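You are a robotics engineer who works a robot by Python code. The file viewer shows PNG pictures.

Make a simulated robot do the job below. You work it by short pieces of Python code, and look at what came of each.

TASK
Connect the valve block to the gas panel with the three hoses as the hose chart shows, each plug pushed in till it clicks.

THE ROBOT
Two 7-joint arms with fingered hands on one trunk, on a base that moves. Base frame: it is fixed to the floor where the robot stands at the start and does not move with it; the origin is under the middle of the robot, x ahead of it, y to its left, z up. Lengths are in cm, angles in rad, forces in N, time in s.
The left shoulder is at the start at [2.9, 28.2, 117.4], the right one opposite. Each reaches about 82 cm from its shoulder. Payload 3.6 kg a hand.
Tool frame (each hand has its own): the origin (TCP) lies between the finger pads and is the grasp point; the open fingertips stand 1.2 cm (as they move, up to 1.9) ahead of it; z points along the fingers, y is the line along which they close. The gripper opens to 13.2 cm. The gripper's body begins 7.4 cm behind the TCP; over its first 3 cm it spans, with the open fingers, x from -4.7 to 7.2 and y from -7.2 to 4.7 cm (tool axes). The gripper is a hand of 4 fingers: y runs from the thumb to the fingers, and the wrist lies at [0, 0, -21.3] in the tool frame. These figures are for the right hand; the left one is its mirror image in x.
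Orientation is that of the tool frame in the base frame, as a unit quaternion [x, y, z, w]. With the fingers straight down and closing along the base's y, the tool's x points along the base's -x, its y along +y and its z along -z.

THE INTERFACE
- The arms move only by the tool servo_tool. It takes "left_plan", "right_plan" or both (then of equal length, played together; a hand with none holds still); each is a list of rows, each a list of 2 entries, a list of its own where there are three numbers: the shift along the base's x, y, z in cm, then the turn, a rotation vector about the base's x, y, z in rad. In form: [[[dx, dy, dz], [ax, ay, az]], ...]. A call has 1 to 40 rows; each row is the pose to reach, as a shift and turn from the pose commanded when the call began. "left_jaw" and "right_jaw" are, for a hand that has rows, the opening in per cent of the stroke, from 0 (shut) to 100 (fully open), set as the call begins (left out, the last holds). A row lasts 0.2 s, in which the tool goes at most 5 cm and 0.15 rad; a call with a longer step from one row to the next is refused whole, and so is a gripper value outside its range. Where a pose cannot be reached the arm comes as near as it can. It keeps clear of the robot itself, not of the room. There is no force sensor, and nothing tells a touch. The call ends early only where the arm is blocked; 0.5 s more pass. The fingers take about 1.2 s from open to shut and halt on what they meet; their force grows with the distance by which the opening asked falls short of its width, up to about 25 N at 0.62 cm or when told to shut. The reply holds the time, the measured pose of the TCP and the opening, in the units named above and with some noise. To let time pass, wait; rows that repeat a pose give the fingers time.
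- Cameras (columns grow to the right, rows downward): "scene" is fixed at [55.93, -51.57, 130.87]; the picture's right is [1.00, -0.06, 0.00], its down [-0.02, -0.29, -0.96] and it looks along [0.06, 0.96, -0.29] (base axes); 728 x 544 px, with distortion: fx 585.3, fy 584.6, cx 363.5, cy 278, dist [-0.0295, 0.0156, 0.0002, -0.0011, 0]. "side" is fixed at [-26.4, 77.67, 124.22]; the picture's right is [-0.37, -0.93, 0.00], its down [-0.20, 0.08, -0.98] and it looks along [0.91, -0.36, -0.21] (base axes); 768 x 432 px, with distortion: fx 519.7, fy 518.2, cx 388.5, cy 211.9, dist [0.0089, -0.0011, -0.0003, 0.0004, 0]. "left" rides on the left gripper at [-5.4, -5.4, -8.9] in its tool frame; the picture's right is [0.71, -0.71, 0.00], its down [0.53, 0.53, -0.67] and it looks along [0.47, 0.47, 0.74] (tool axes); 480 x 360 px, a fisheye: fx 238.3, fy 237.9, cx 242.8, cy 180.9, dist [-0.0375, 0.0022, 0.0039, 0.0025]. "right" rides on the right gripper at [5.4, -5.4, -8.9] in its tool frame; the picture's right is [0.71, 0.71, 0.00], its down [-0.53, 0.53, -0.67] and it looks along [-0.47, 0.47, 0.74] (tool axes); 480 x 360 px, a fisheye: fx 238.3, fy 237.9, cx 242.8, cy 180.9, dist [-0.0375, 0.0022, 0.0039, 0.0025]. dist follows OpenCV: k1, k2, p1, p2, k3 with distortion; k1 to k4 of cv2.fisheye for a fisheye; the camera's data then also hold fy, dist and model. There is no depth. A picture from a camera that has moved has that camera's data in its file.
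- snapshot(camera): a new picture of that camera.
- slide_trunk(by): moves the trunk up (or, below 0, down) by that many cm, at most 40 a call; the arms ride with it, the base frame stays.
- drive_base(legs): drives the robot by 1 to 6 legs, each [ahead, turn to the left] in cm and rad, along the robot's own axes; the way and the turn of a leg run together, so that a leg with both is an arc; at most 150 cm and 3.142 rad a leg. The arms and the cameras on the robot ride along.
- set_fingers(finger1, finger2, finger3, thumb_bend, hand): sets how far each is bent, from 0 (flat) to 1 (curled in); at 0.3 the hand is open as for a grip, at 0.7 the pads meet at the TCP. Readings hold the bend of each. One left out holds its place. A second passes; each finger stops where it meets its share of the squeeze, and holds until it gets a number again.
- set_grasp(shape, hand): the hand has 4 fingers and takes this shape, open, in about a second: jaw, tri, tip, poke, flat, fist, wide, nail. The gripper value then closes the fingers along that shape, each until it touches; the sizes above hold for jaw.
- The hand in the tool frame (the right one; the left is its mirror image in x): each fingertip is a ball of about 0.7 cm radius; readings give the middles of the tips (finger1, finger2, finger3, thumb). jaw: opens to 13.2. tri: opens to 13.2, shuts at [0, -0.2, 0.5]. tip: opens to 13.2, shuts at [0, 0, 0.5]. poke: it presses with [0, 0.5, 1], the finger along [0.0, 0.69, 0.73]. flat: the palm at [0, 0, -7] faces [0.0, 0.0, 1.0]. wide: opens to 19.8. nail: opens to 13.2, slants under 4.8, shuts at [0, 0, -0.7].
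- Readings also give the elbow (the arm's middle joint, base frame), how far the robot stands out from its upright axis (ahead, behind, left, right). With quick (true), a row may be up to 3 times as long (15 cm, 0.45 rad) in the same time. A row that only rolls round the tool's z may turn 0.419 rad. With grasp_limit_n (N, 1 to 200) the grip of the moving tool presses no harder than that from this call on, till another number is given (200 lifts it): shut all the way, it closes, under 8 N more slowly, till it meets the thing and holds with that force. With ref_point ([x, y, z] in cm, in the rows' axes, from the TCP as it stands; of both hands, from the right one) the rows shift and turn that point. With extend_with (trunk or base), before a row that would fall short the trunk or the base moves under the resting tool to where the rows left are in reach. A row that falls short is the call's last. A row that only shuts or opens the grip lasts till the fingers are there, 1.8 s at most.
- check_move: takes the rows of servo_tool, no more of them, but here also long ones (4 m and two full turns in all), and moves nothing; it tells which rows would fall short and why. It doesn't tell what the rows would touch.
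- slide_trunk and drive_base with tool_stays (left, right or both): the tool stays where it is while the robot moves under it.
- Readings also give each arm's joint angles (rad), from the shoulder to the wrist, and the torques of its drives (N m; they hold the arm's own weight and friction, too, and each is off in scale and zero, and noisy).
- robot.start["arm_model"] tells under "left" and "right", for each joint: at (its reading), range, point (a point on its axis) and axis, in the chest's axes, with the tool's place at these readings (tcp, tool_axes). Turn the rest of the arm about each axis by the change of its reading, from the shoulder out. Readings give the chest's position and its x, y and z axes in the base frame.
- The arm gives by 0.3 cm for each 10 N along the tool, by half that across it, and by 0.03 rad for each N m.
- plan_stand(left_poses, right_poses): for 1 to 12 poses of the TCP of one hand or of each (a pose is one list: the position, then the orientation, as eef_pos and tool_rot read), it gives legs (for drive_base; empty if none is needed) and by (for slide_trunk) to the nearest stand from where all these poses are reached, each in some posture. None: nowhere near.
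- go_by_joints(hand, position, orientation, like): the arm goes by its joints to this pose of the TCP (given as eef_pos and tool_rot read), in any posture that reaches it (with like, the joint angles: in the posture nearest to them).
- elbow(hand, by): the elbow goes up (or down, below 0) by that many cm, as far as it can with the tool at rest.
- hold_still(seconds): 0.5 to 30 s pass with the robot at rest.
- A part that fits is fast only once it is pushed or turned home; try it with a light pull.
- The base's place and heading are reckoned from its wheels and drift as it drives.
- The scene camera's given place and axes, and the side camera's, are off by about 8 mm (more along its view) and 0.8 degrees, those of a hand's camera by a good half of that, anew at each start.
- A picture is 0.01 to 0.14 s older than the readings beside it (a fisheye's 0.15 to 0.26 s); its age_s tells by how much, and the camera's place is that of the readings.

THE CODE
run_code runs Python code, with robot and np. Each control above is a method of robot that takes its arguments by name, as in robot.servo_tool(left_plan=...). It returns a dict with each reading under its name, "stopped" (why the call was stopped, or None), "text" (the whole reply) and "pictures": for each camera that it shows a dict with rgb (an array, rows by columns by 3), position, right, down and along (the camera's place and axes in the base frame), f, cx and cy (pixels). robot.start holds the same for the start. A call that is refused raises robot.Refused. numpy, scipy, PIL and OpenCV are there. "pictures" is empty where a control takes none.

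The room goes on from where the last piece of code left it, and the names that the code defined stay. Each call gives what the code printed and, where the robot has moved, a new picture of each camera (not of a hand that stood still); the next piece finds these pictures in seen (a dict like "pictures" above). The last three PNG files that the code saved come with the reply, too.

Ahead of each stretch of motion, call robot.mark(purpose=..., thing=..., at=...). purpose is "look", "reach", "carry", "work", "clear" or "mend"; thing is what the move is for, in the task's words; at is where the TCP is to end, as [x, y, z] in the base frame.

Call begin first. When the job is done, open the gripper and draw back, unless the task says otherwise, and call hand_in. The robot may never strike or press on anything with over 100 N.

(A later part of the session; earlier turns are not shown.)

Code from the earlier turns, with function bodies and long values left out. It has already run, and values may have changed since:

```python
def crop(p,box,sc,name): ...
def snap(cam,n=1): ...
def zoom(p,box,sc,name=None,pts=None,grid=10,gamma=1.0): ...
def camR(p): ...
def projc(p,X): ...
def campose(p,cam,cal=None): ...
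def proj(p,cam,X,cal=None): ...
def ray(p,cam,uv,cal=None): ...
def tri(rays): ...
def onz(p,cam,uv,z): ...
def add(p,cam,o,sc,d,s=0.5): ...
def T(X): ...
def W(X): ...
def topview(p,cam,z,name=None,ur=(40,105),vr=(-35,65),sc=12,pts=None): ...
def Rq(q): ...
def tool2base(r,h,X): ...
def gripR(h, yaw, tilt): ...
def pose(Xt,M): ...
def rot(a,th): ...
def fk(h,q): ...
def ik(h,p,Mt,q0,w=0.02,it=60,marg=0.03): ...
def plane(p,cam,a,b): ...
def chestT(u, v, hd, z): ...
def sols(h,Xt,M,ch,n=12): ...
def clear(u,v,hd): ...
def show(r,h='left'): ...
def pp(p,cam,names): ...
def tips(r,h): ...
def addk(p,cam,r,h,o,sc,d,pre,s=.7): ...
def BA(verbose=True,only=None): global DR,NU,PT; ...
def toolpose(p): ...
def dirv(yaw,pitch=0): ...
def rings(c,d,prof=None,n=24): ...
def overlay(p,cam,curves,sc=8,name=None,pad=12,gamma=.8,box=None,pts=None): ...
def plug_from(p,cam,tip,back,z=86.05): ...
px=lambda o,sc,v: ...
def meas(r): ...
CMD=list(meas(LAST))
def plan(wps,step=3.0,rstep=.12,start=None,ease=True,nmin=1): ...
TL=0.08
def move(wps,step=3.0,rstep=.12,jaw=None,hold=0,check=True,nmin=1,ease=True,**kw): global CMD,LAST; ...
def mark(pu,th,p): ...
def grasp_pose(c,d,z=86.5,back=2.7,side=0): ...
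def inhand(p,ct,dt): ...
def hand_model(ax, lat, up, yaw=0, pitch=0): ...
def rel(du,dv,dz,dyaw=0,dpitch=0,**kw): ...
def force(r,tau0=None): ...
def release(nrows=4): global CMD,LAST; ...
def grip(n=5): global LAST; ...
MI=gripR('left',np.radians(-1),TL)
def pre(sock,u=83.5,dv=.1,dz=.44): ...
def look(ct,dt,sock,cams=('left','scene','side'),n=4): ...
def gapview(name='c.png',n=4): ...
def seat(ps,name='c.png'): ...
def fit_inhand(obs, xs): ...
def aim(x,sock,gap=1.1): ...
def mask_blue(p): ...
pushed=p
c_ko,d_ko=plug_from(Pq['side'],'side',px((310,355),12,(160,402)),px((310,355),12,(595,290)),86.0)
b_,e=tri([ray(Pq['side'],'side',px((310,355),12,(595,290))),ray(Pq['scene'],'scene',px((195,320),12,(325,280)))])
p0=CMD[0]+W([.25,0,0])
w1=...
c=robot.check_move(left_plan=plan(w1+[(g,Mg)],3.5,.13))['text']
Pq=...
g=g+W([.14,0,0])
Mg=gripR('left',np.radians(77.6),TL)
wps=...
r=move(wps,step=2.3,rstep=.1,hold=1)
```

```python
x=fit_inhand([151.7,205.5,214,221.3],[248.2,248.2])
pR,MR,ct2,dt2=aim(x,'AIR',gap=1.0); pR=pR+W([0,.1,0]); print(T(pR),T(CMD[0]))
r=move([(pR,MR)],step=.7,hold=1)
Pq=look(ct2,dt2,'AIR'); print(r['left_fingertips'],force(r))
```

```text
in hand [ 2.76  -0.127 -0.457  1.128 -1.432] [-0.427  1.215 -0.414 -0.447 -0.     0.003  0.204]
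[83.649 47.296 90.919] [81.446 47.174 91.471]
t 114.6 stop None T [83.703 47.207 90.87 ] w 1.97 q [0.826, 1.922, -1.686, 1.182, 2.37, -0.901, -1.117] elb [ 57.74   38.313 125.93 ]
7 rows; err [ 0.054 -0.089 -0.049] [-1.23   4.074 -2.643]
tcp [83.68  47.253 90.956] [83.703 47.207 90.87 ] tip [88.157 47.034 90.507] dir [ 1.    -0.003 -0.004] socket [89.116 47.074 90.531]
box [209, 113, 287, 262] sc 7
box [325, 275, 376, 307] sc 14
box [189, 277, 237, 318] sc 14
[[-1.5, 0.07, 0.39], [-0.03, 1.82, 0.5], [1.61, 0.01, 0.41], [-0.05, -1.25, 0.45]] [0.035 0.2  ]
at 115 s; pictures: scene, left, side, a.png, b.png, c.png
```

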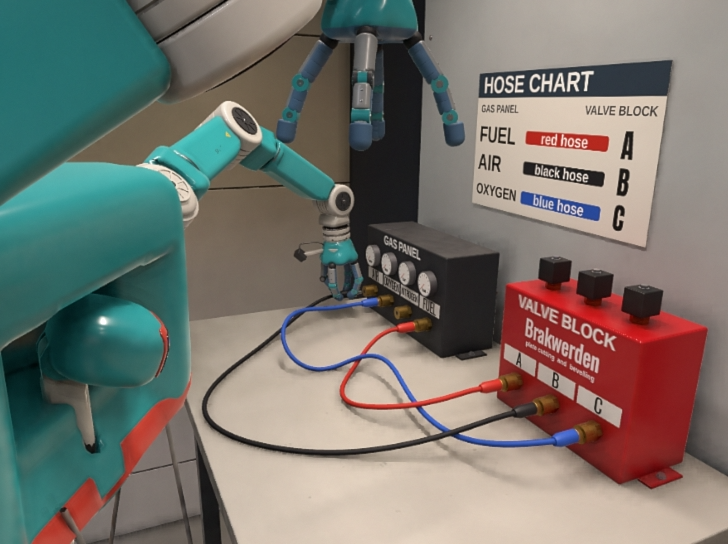

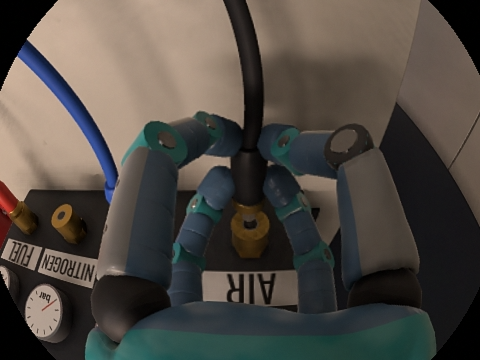

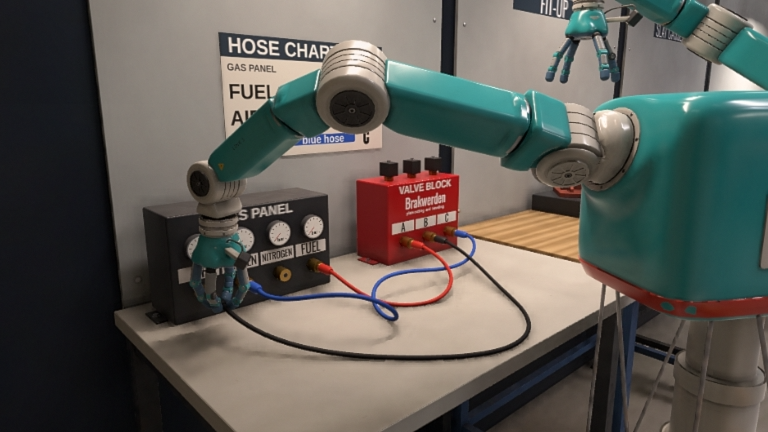

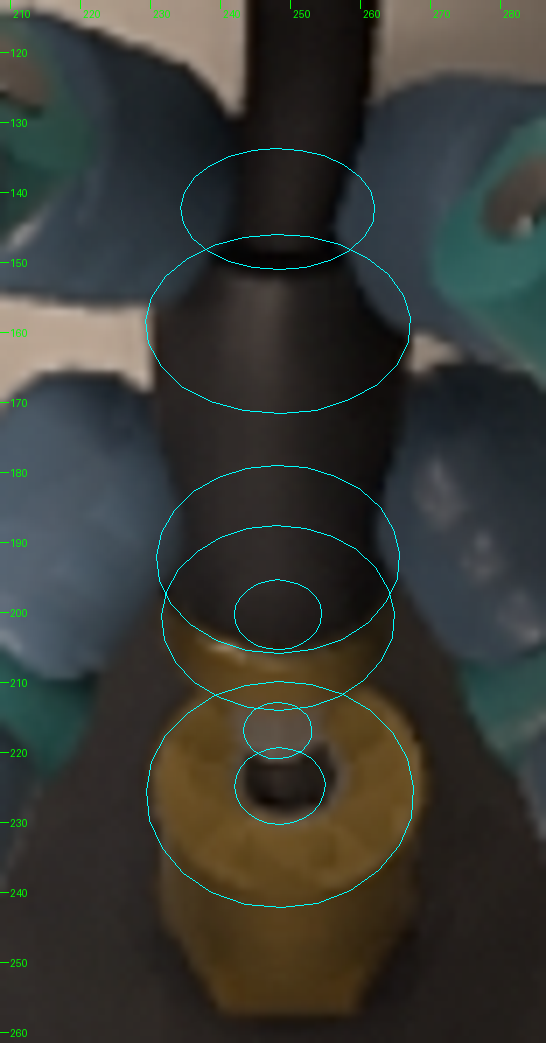

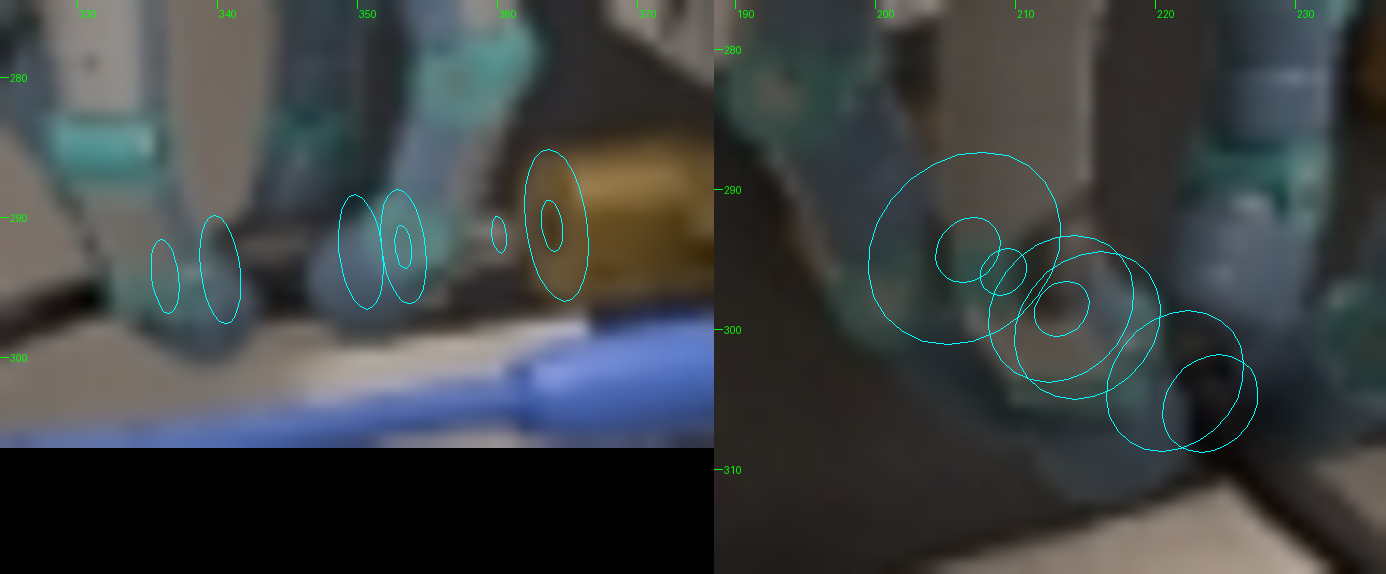

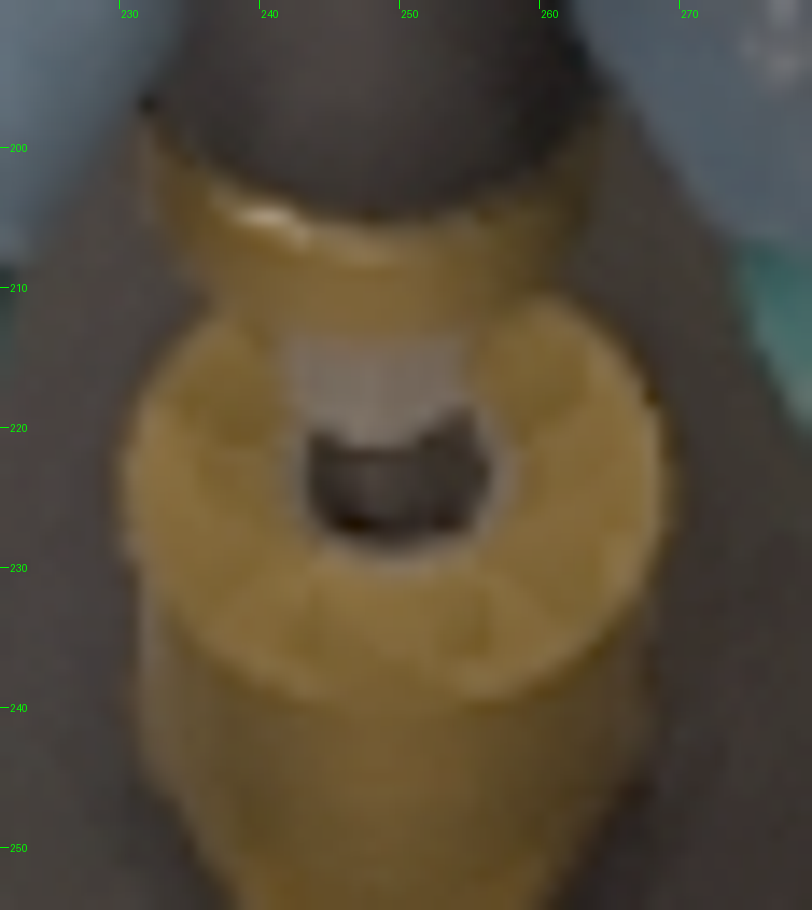

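```python
mark('work','push black hose plug into AIR',pre('AIR',86.3))
p0,Mc=CMD
r=move([(p0+W([.55,.08,0]),Mc),(p0+W([3.92,.08,0]),Mc)],step=.5,hold=1)
print(r['left_fingertips'],force(r)); p=gapview('a.png'); seat([pushed,p])
```

```text
t 116.8 stop None T [86.061 47.36  90.74 ] w 1.97 q [0.838, 1.801, -1.658, 0.974, 2.374, -1.019, -1.152] elb [ 60.657  37.12  123.54 ]
11 rows; err [-1.507 -0.016 -0.179] [ 1.886 29.273 -6.326]
[[-1.5, 0.07, 0.39], [-0.03, 1.82, 0.5], [1.61, 0.01, 0.41], [-0.09, -1.26, 0.36]] [32.11  4.82]
[(204, 27), (205, 50), (206, 67), (207, 53), (208, 37), (209, 35), (210, 33), (211, 33), (212, 33), (213, 33), (214, 17), (215, 13), (216, 14), (217, 15), (218, 15), (219, 22), (220, 29), (221, 33), (222, 31), (223, 31), (224, 31), (225, 31), (226, 31), (227, 31), (228, 31), (229, 31)]
at 117 s; pictures: scene, right, left, side, a.png, c.png
```

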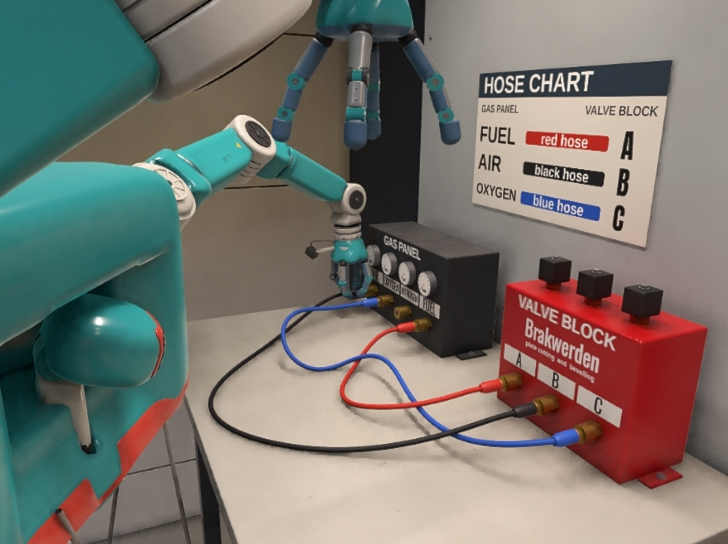

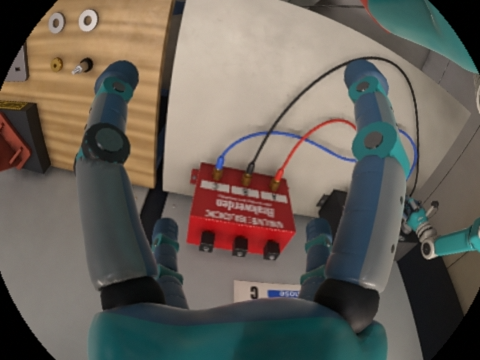

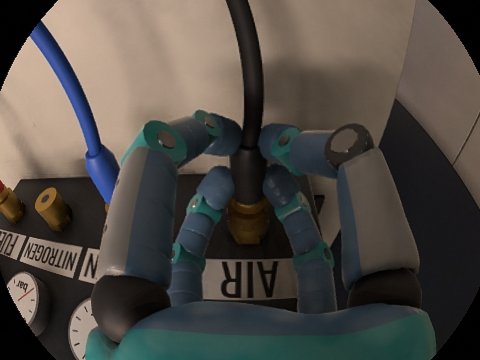

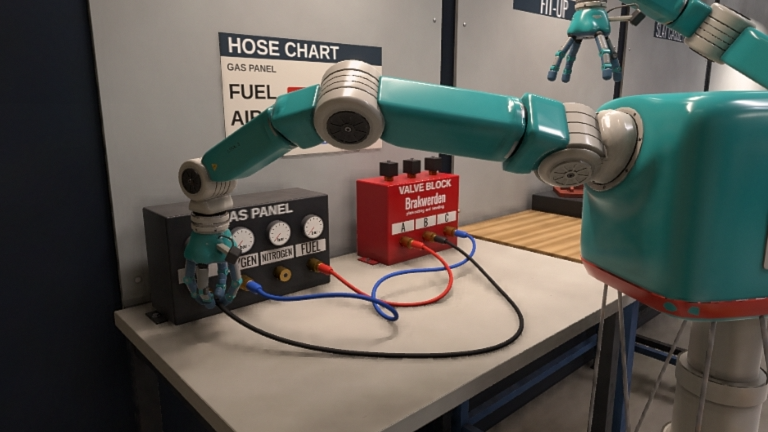

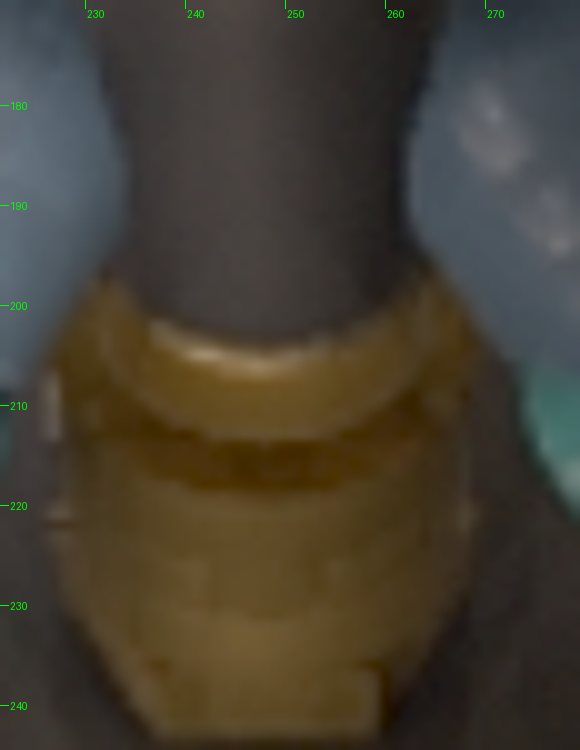

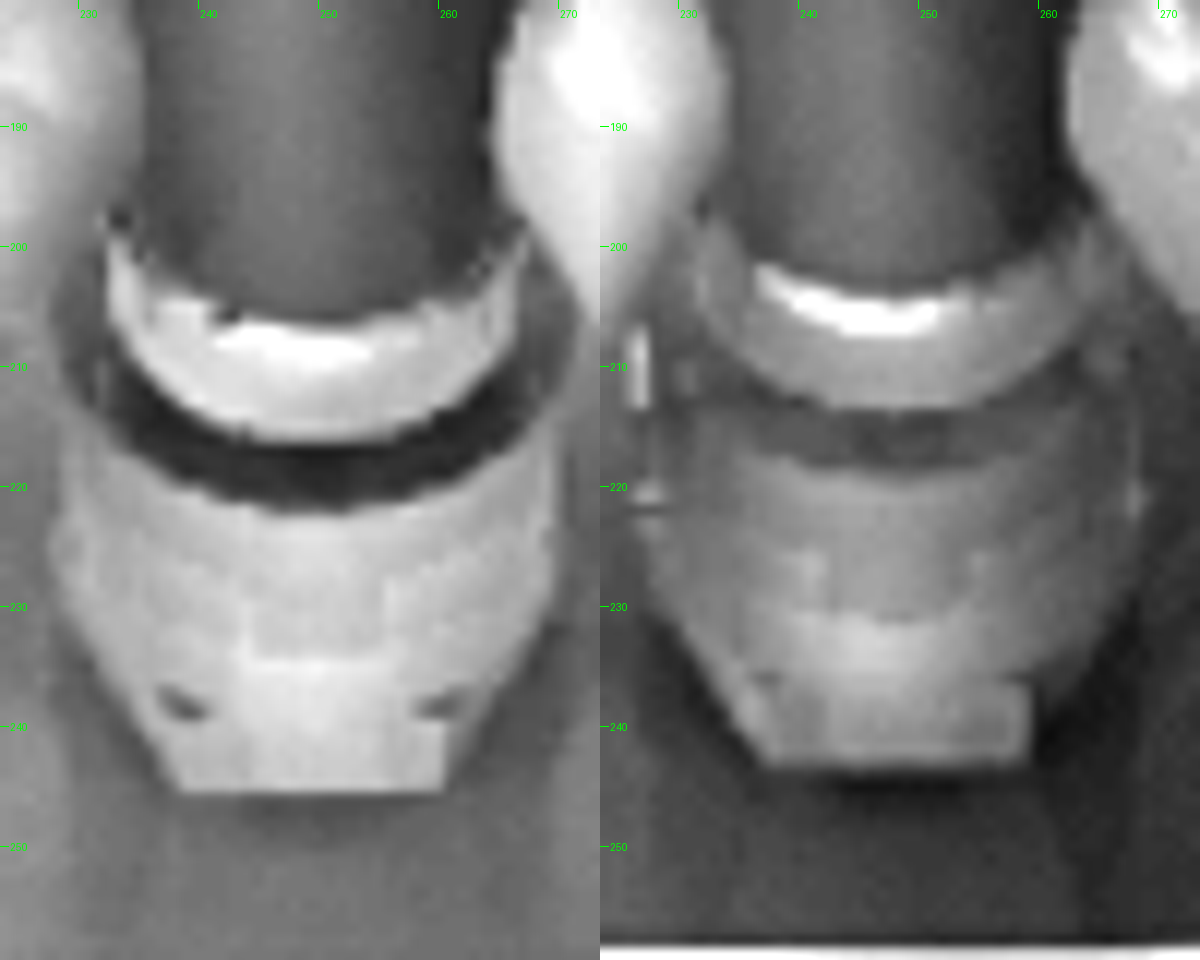

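```python
pushed=p
mark('work','light pull on black hose plug in AIR',CMD[0]+W([-2,0,0]))
r=rel(-2.15,0,0,step=.6,hold=1)
print(r['left_fingertips'],force(r)); p=gapview('a.png'); seat([pushed,p])
```

```text
t 118.3 stop None T [85.962 47.322 90.79 ] w 1.96 q [0.824, 1.857, -1.655, 1.068, 2.375, -0.948, -1.133] elb [ 58.831  37.602 124.84 ]
7 rows; err [ 0.544 -0.054 -0.129] [ 0.405 -3.746 -2.549]
[[-1.5, 0.07, 0.39], [-0.03, 1.82, 0.5], [1.61, 0.01, 0.41], [0.06, -1.19, 0.44]] [-8.962 -2.088]
[(204, 17), (205, 20), (206, 40), (207, 46), (208, 44), (209, 36), (210, 34), (211, 34), (212, 33), (213, 34), (214, 27), (215, 17), (216, 13), (217, 14), (218, 15), (219, 17), (220, 26), (221, 37), (222, 36), (223, 36), (224, 36), (225, 36), (226, 35), (227, 36), (228, 36), (229, 36)]
at 118 s; pictures: scene, right, side, a.png, c.png
```

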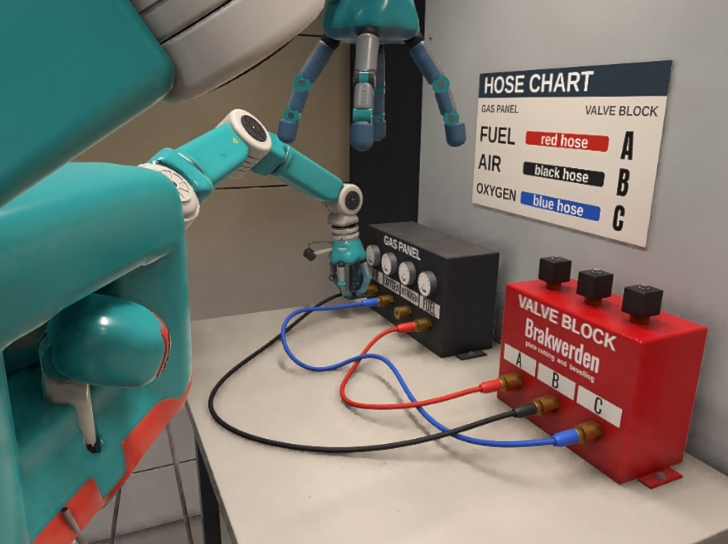

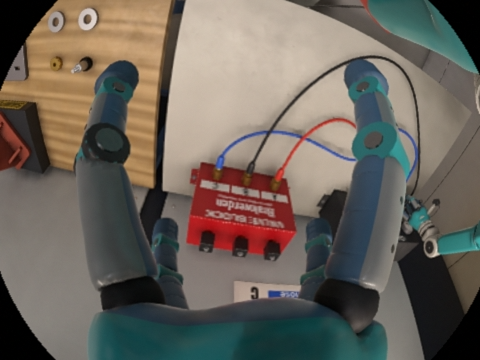

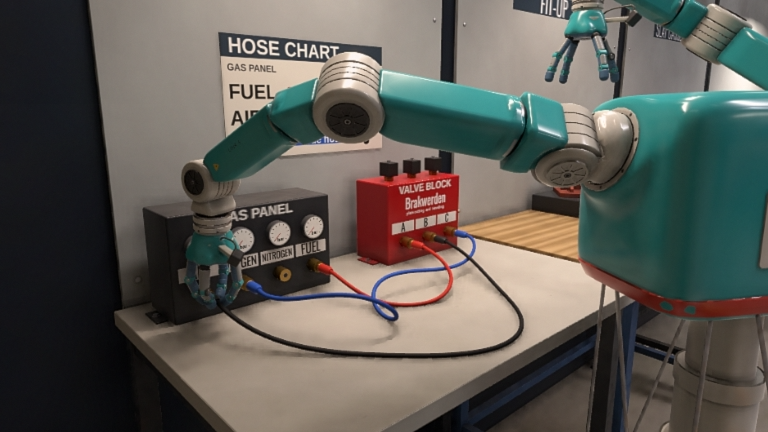

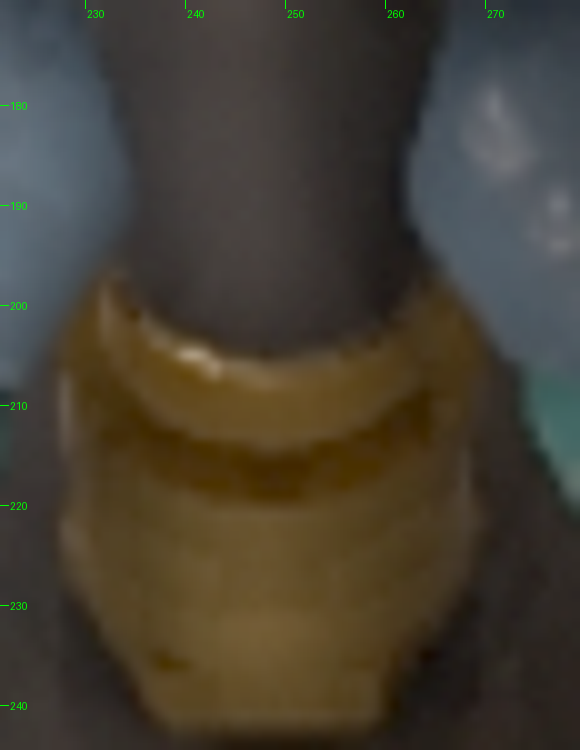

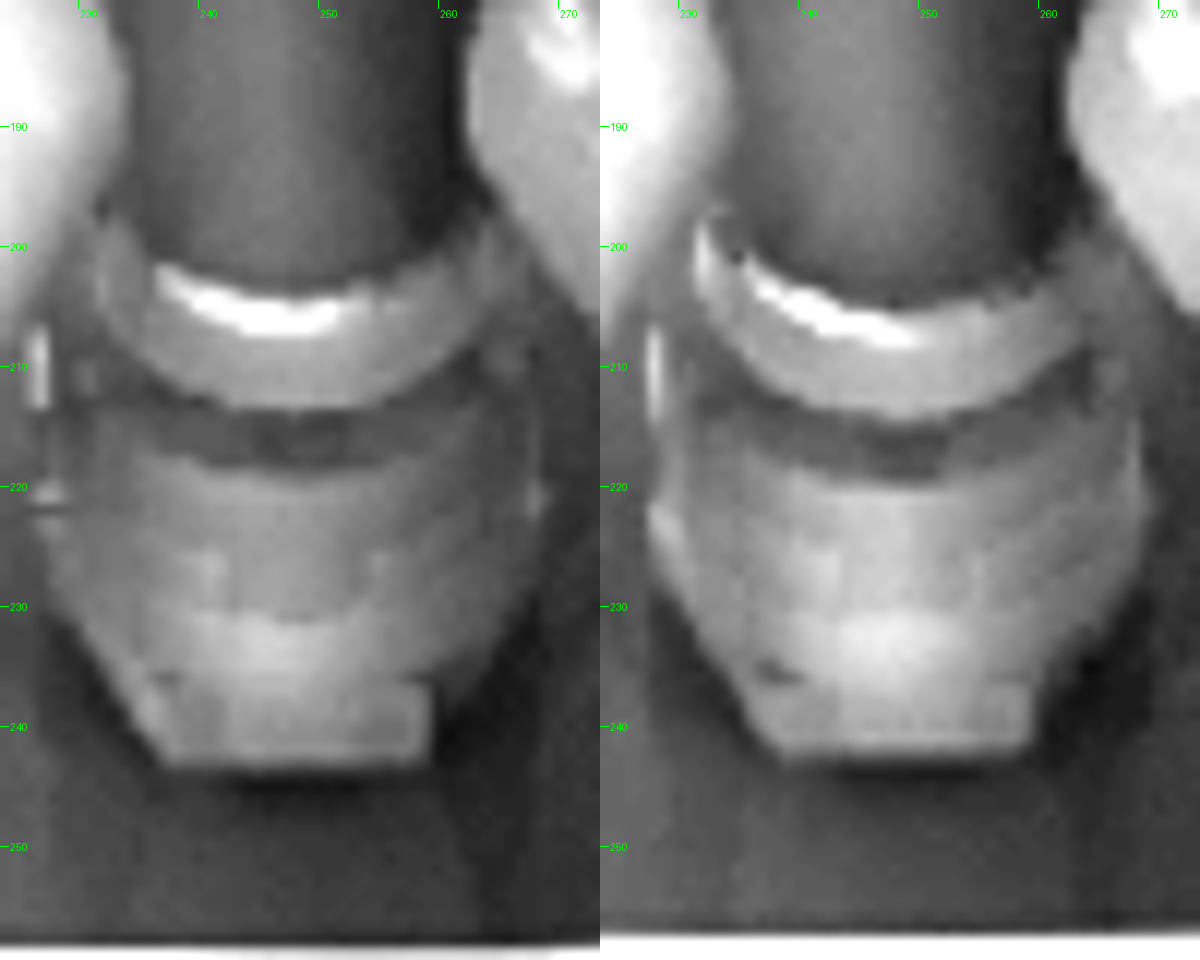

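```python
pe=W([75,46,107])
mark('clear','black hose plug in AIR',pe)
r=release(2)
p0=CMD[0]
r=move([(p0+W([-1.4,0,3.8]),CMD[1]),(W([79,46.7,101]),CMD[1]),(pe,CMD[1])],step=3,hold=0)
Pf={c:snap(c,5) for c in ['scene','side','left']}
zoom(Pf['scene'],(320,265,450,350),9,'a.png',gamma=.7)
zoom(Pf['scene'],(465,340,630,460),8,'b.png',gamma=.8)
zoom(Pf['side'],(175,195,485,330),5,'c.png',gamma=.7)
```

```text
t 119.2 stop None T [85.735 47.342 90.94 ] w 5.24 q [0.824, 1.854, -1.653, 1.063, 2.374, -0.956, -1.134] elb [ 59.342  37.658 124.59 ]
[[-3.22, -0.04, 0.52], [-0.05, 3.32, 0.51], [3.29, 0.06, 0.47], [0.03, -3.31, 0.5]]
t 121.5 stop None T [ 75.026  45.963 107.15 ] w 5.06 q [0.874, 2.41, -1.452, 1.56, 2.246, -1.171, -1.009] elb [ 45.79   38.426 135.07 ]
9 rows; err [ 0.026 -0.037  0.15 ] [ 0.958  4.457 -6.988]
at 121 s; pictures: scene, left, side, a.png, b.png, c.png
```

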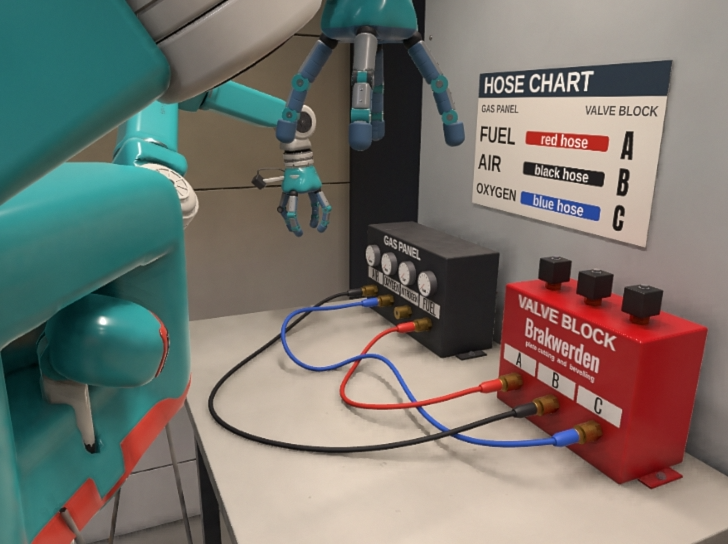

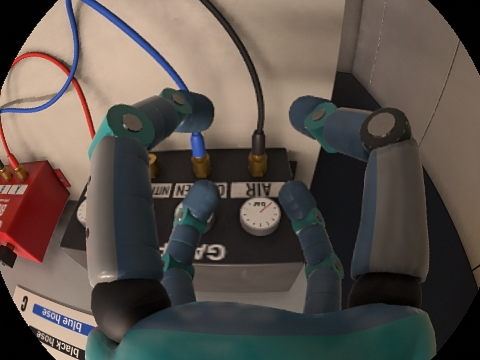

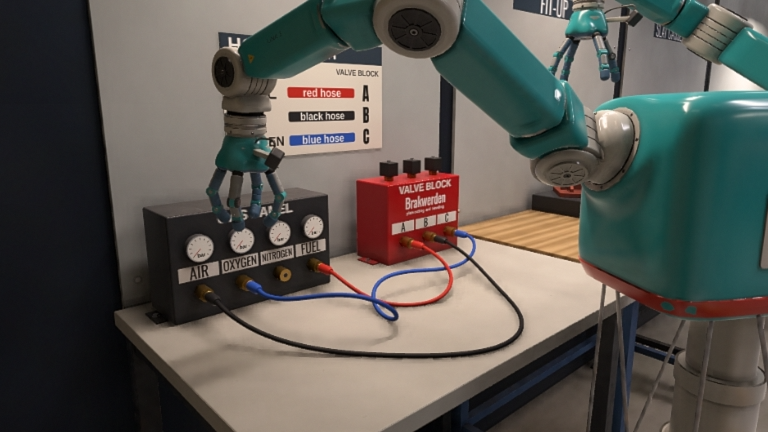

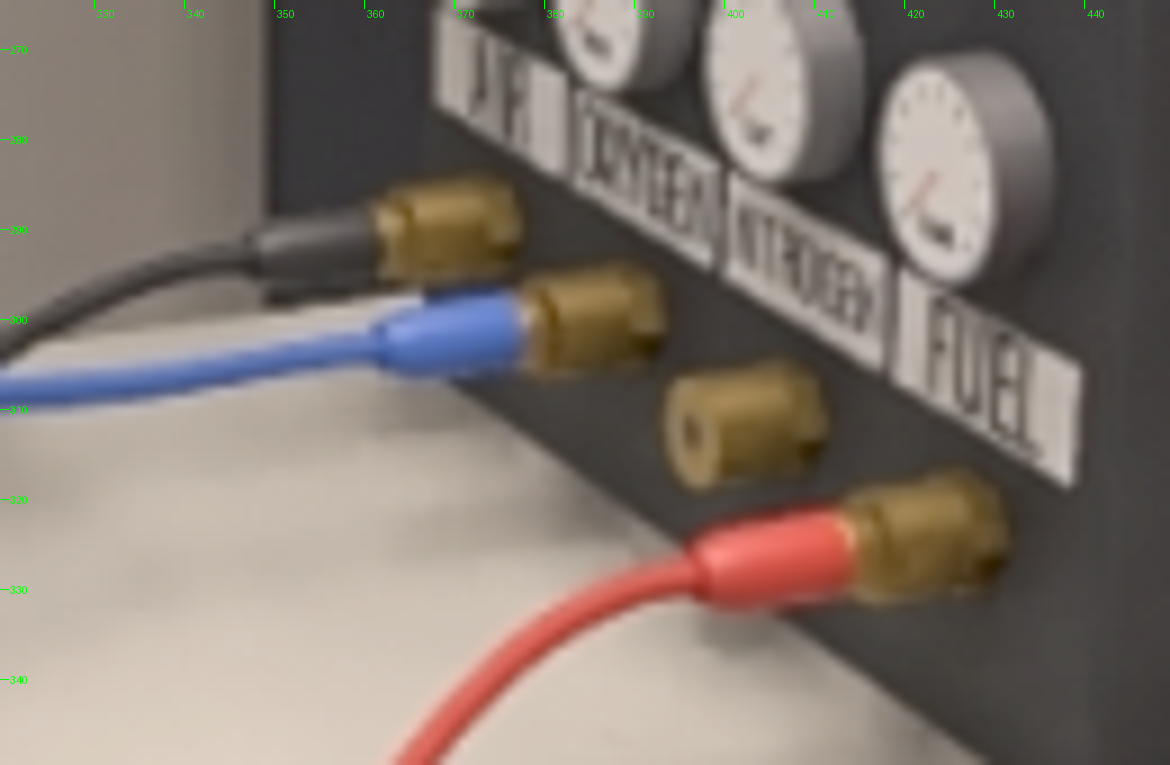

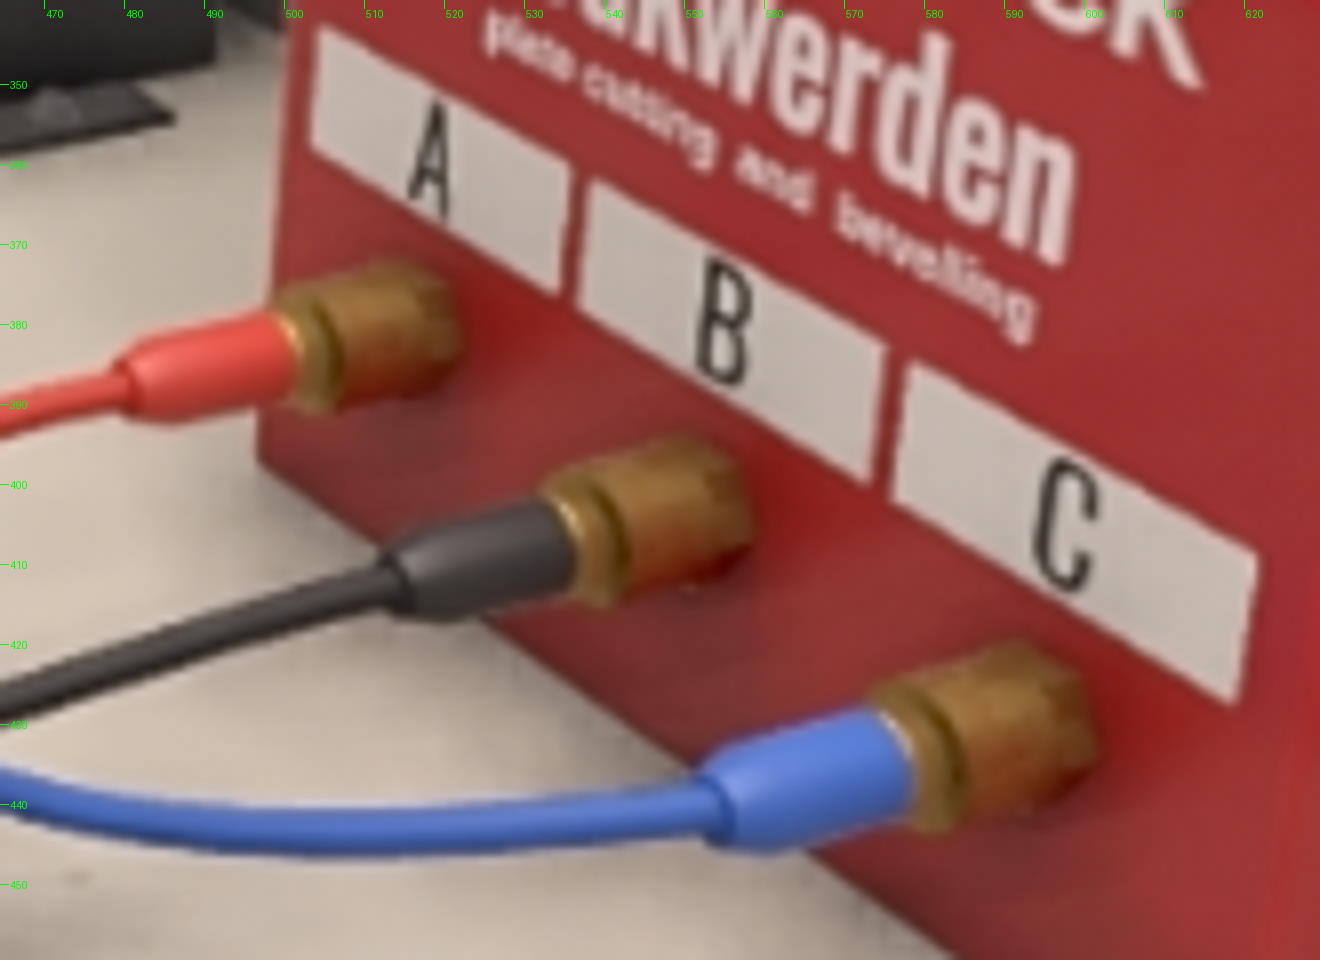

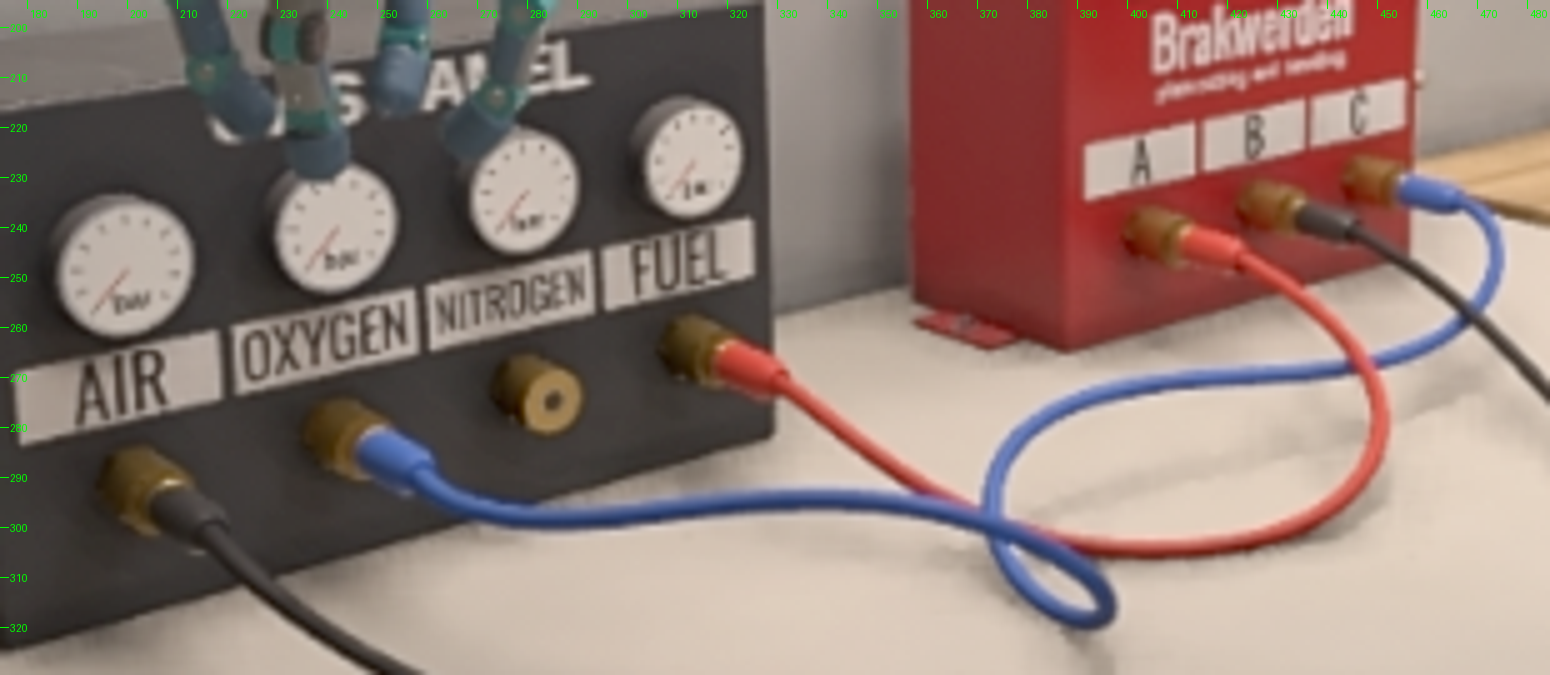

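Request:
hand_in()

```text
Handed in.
```

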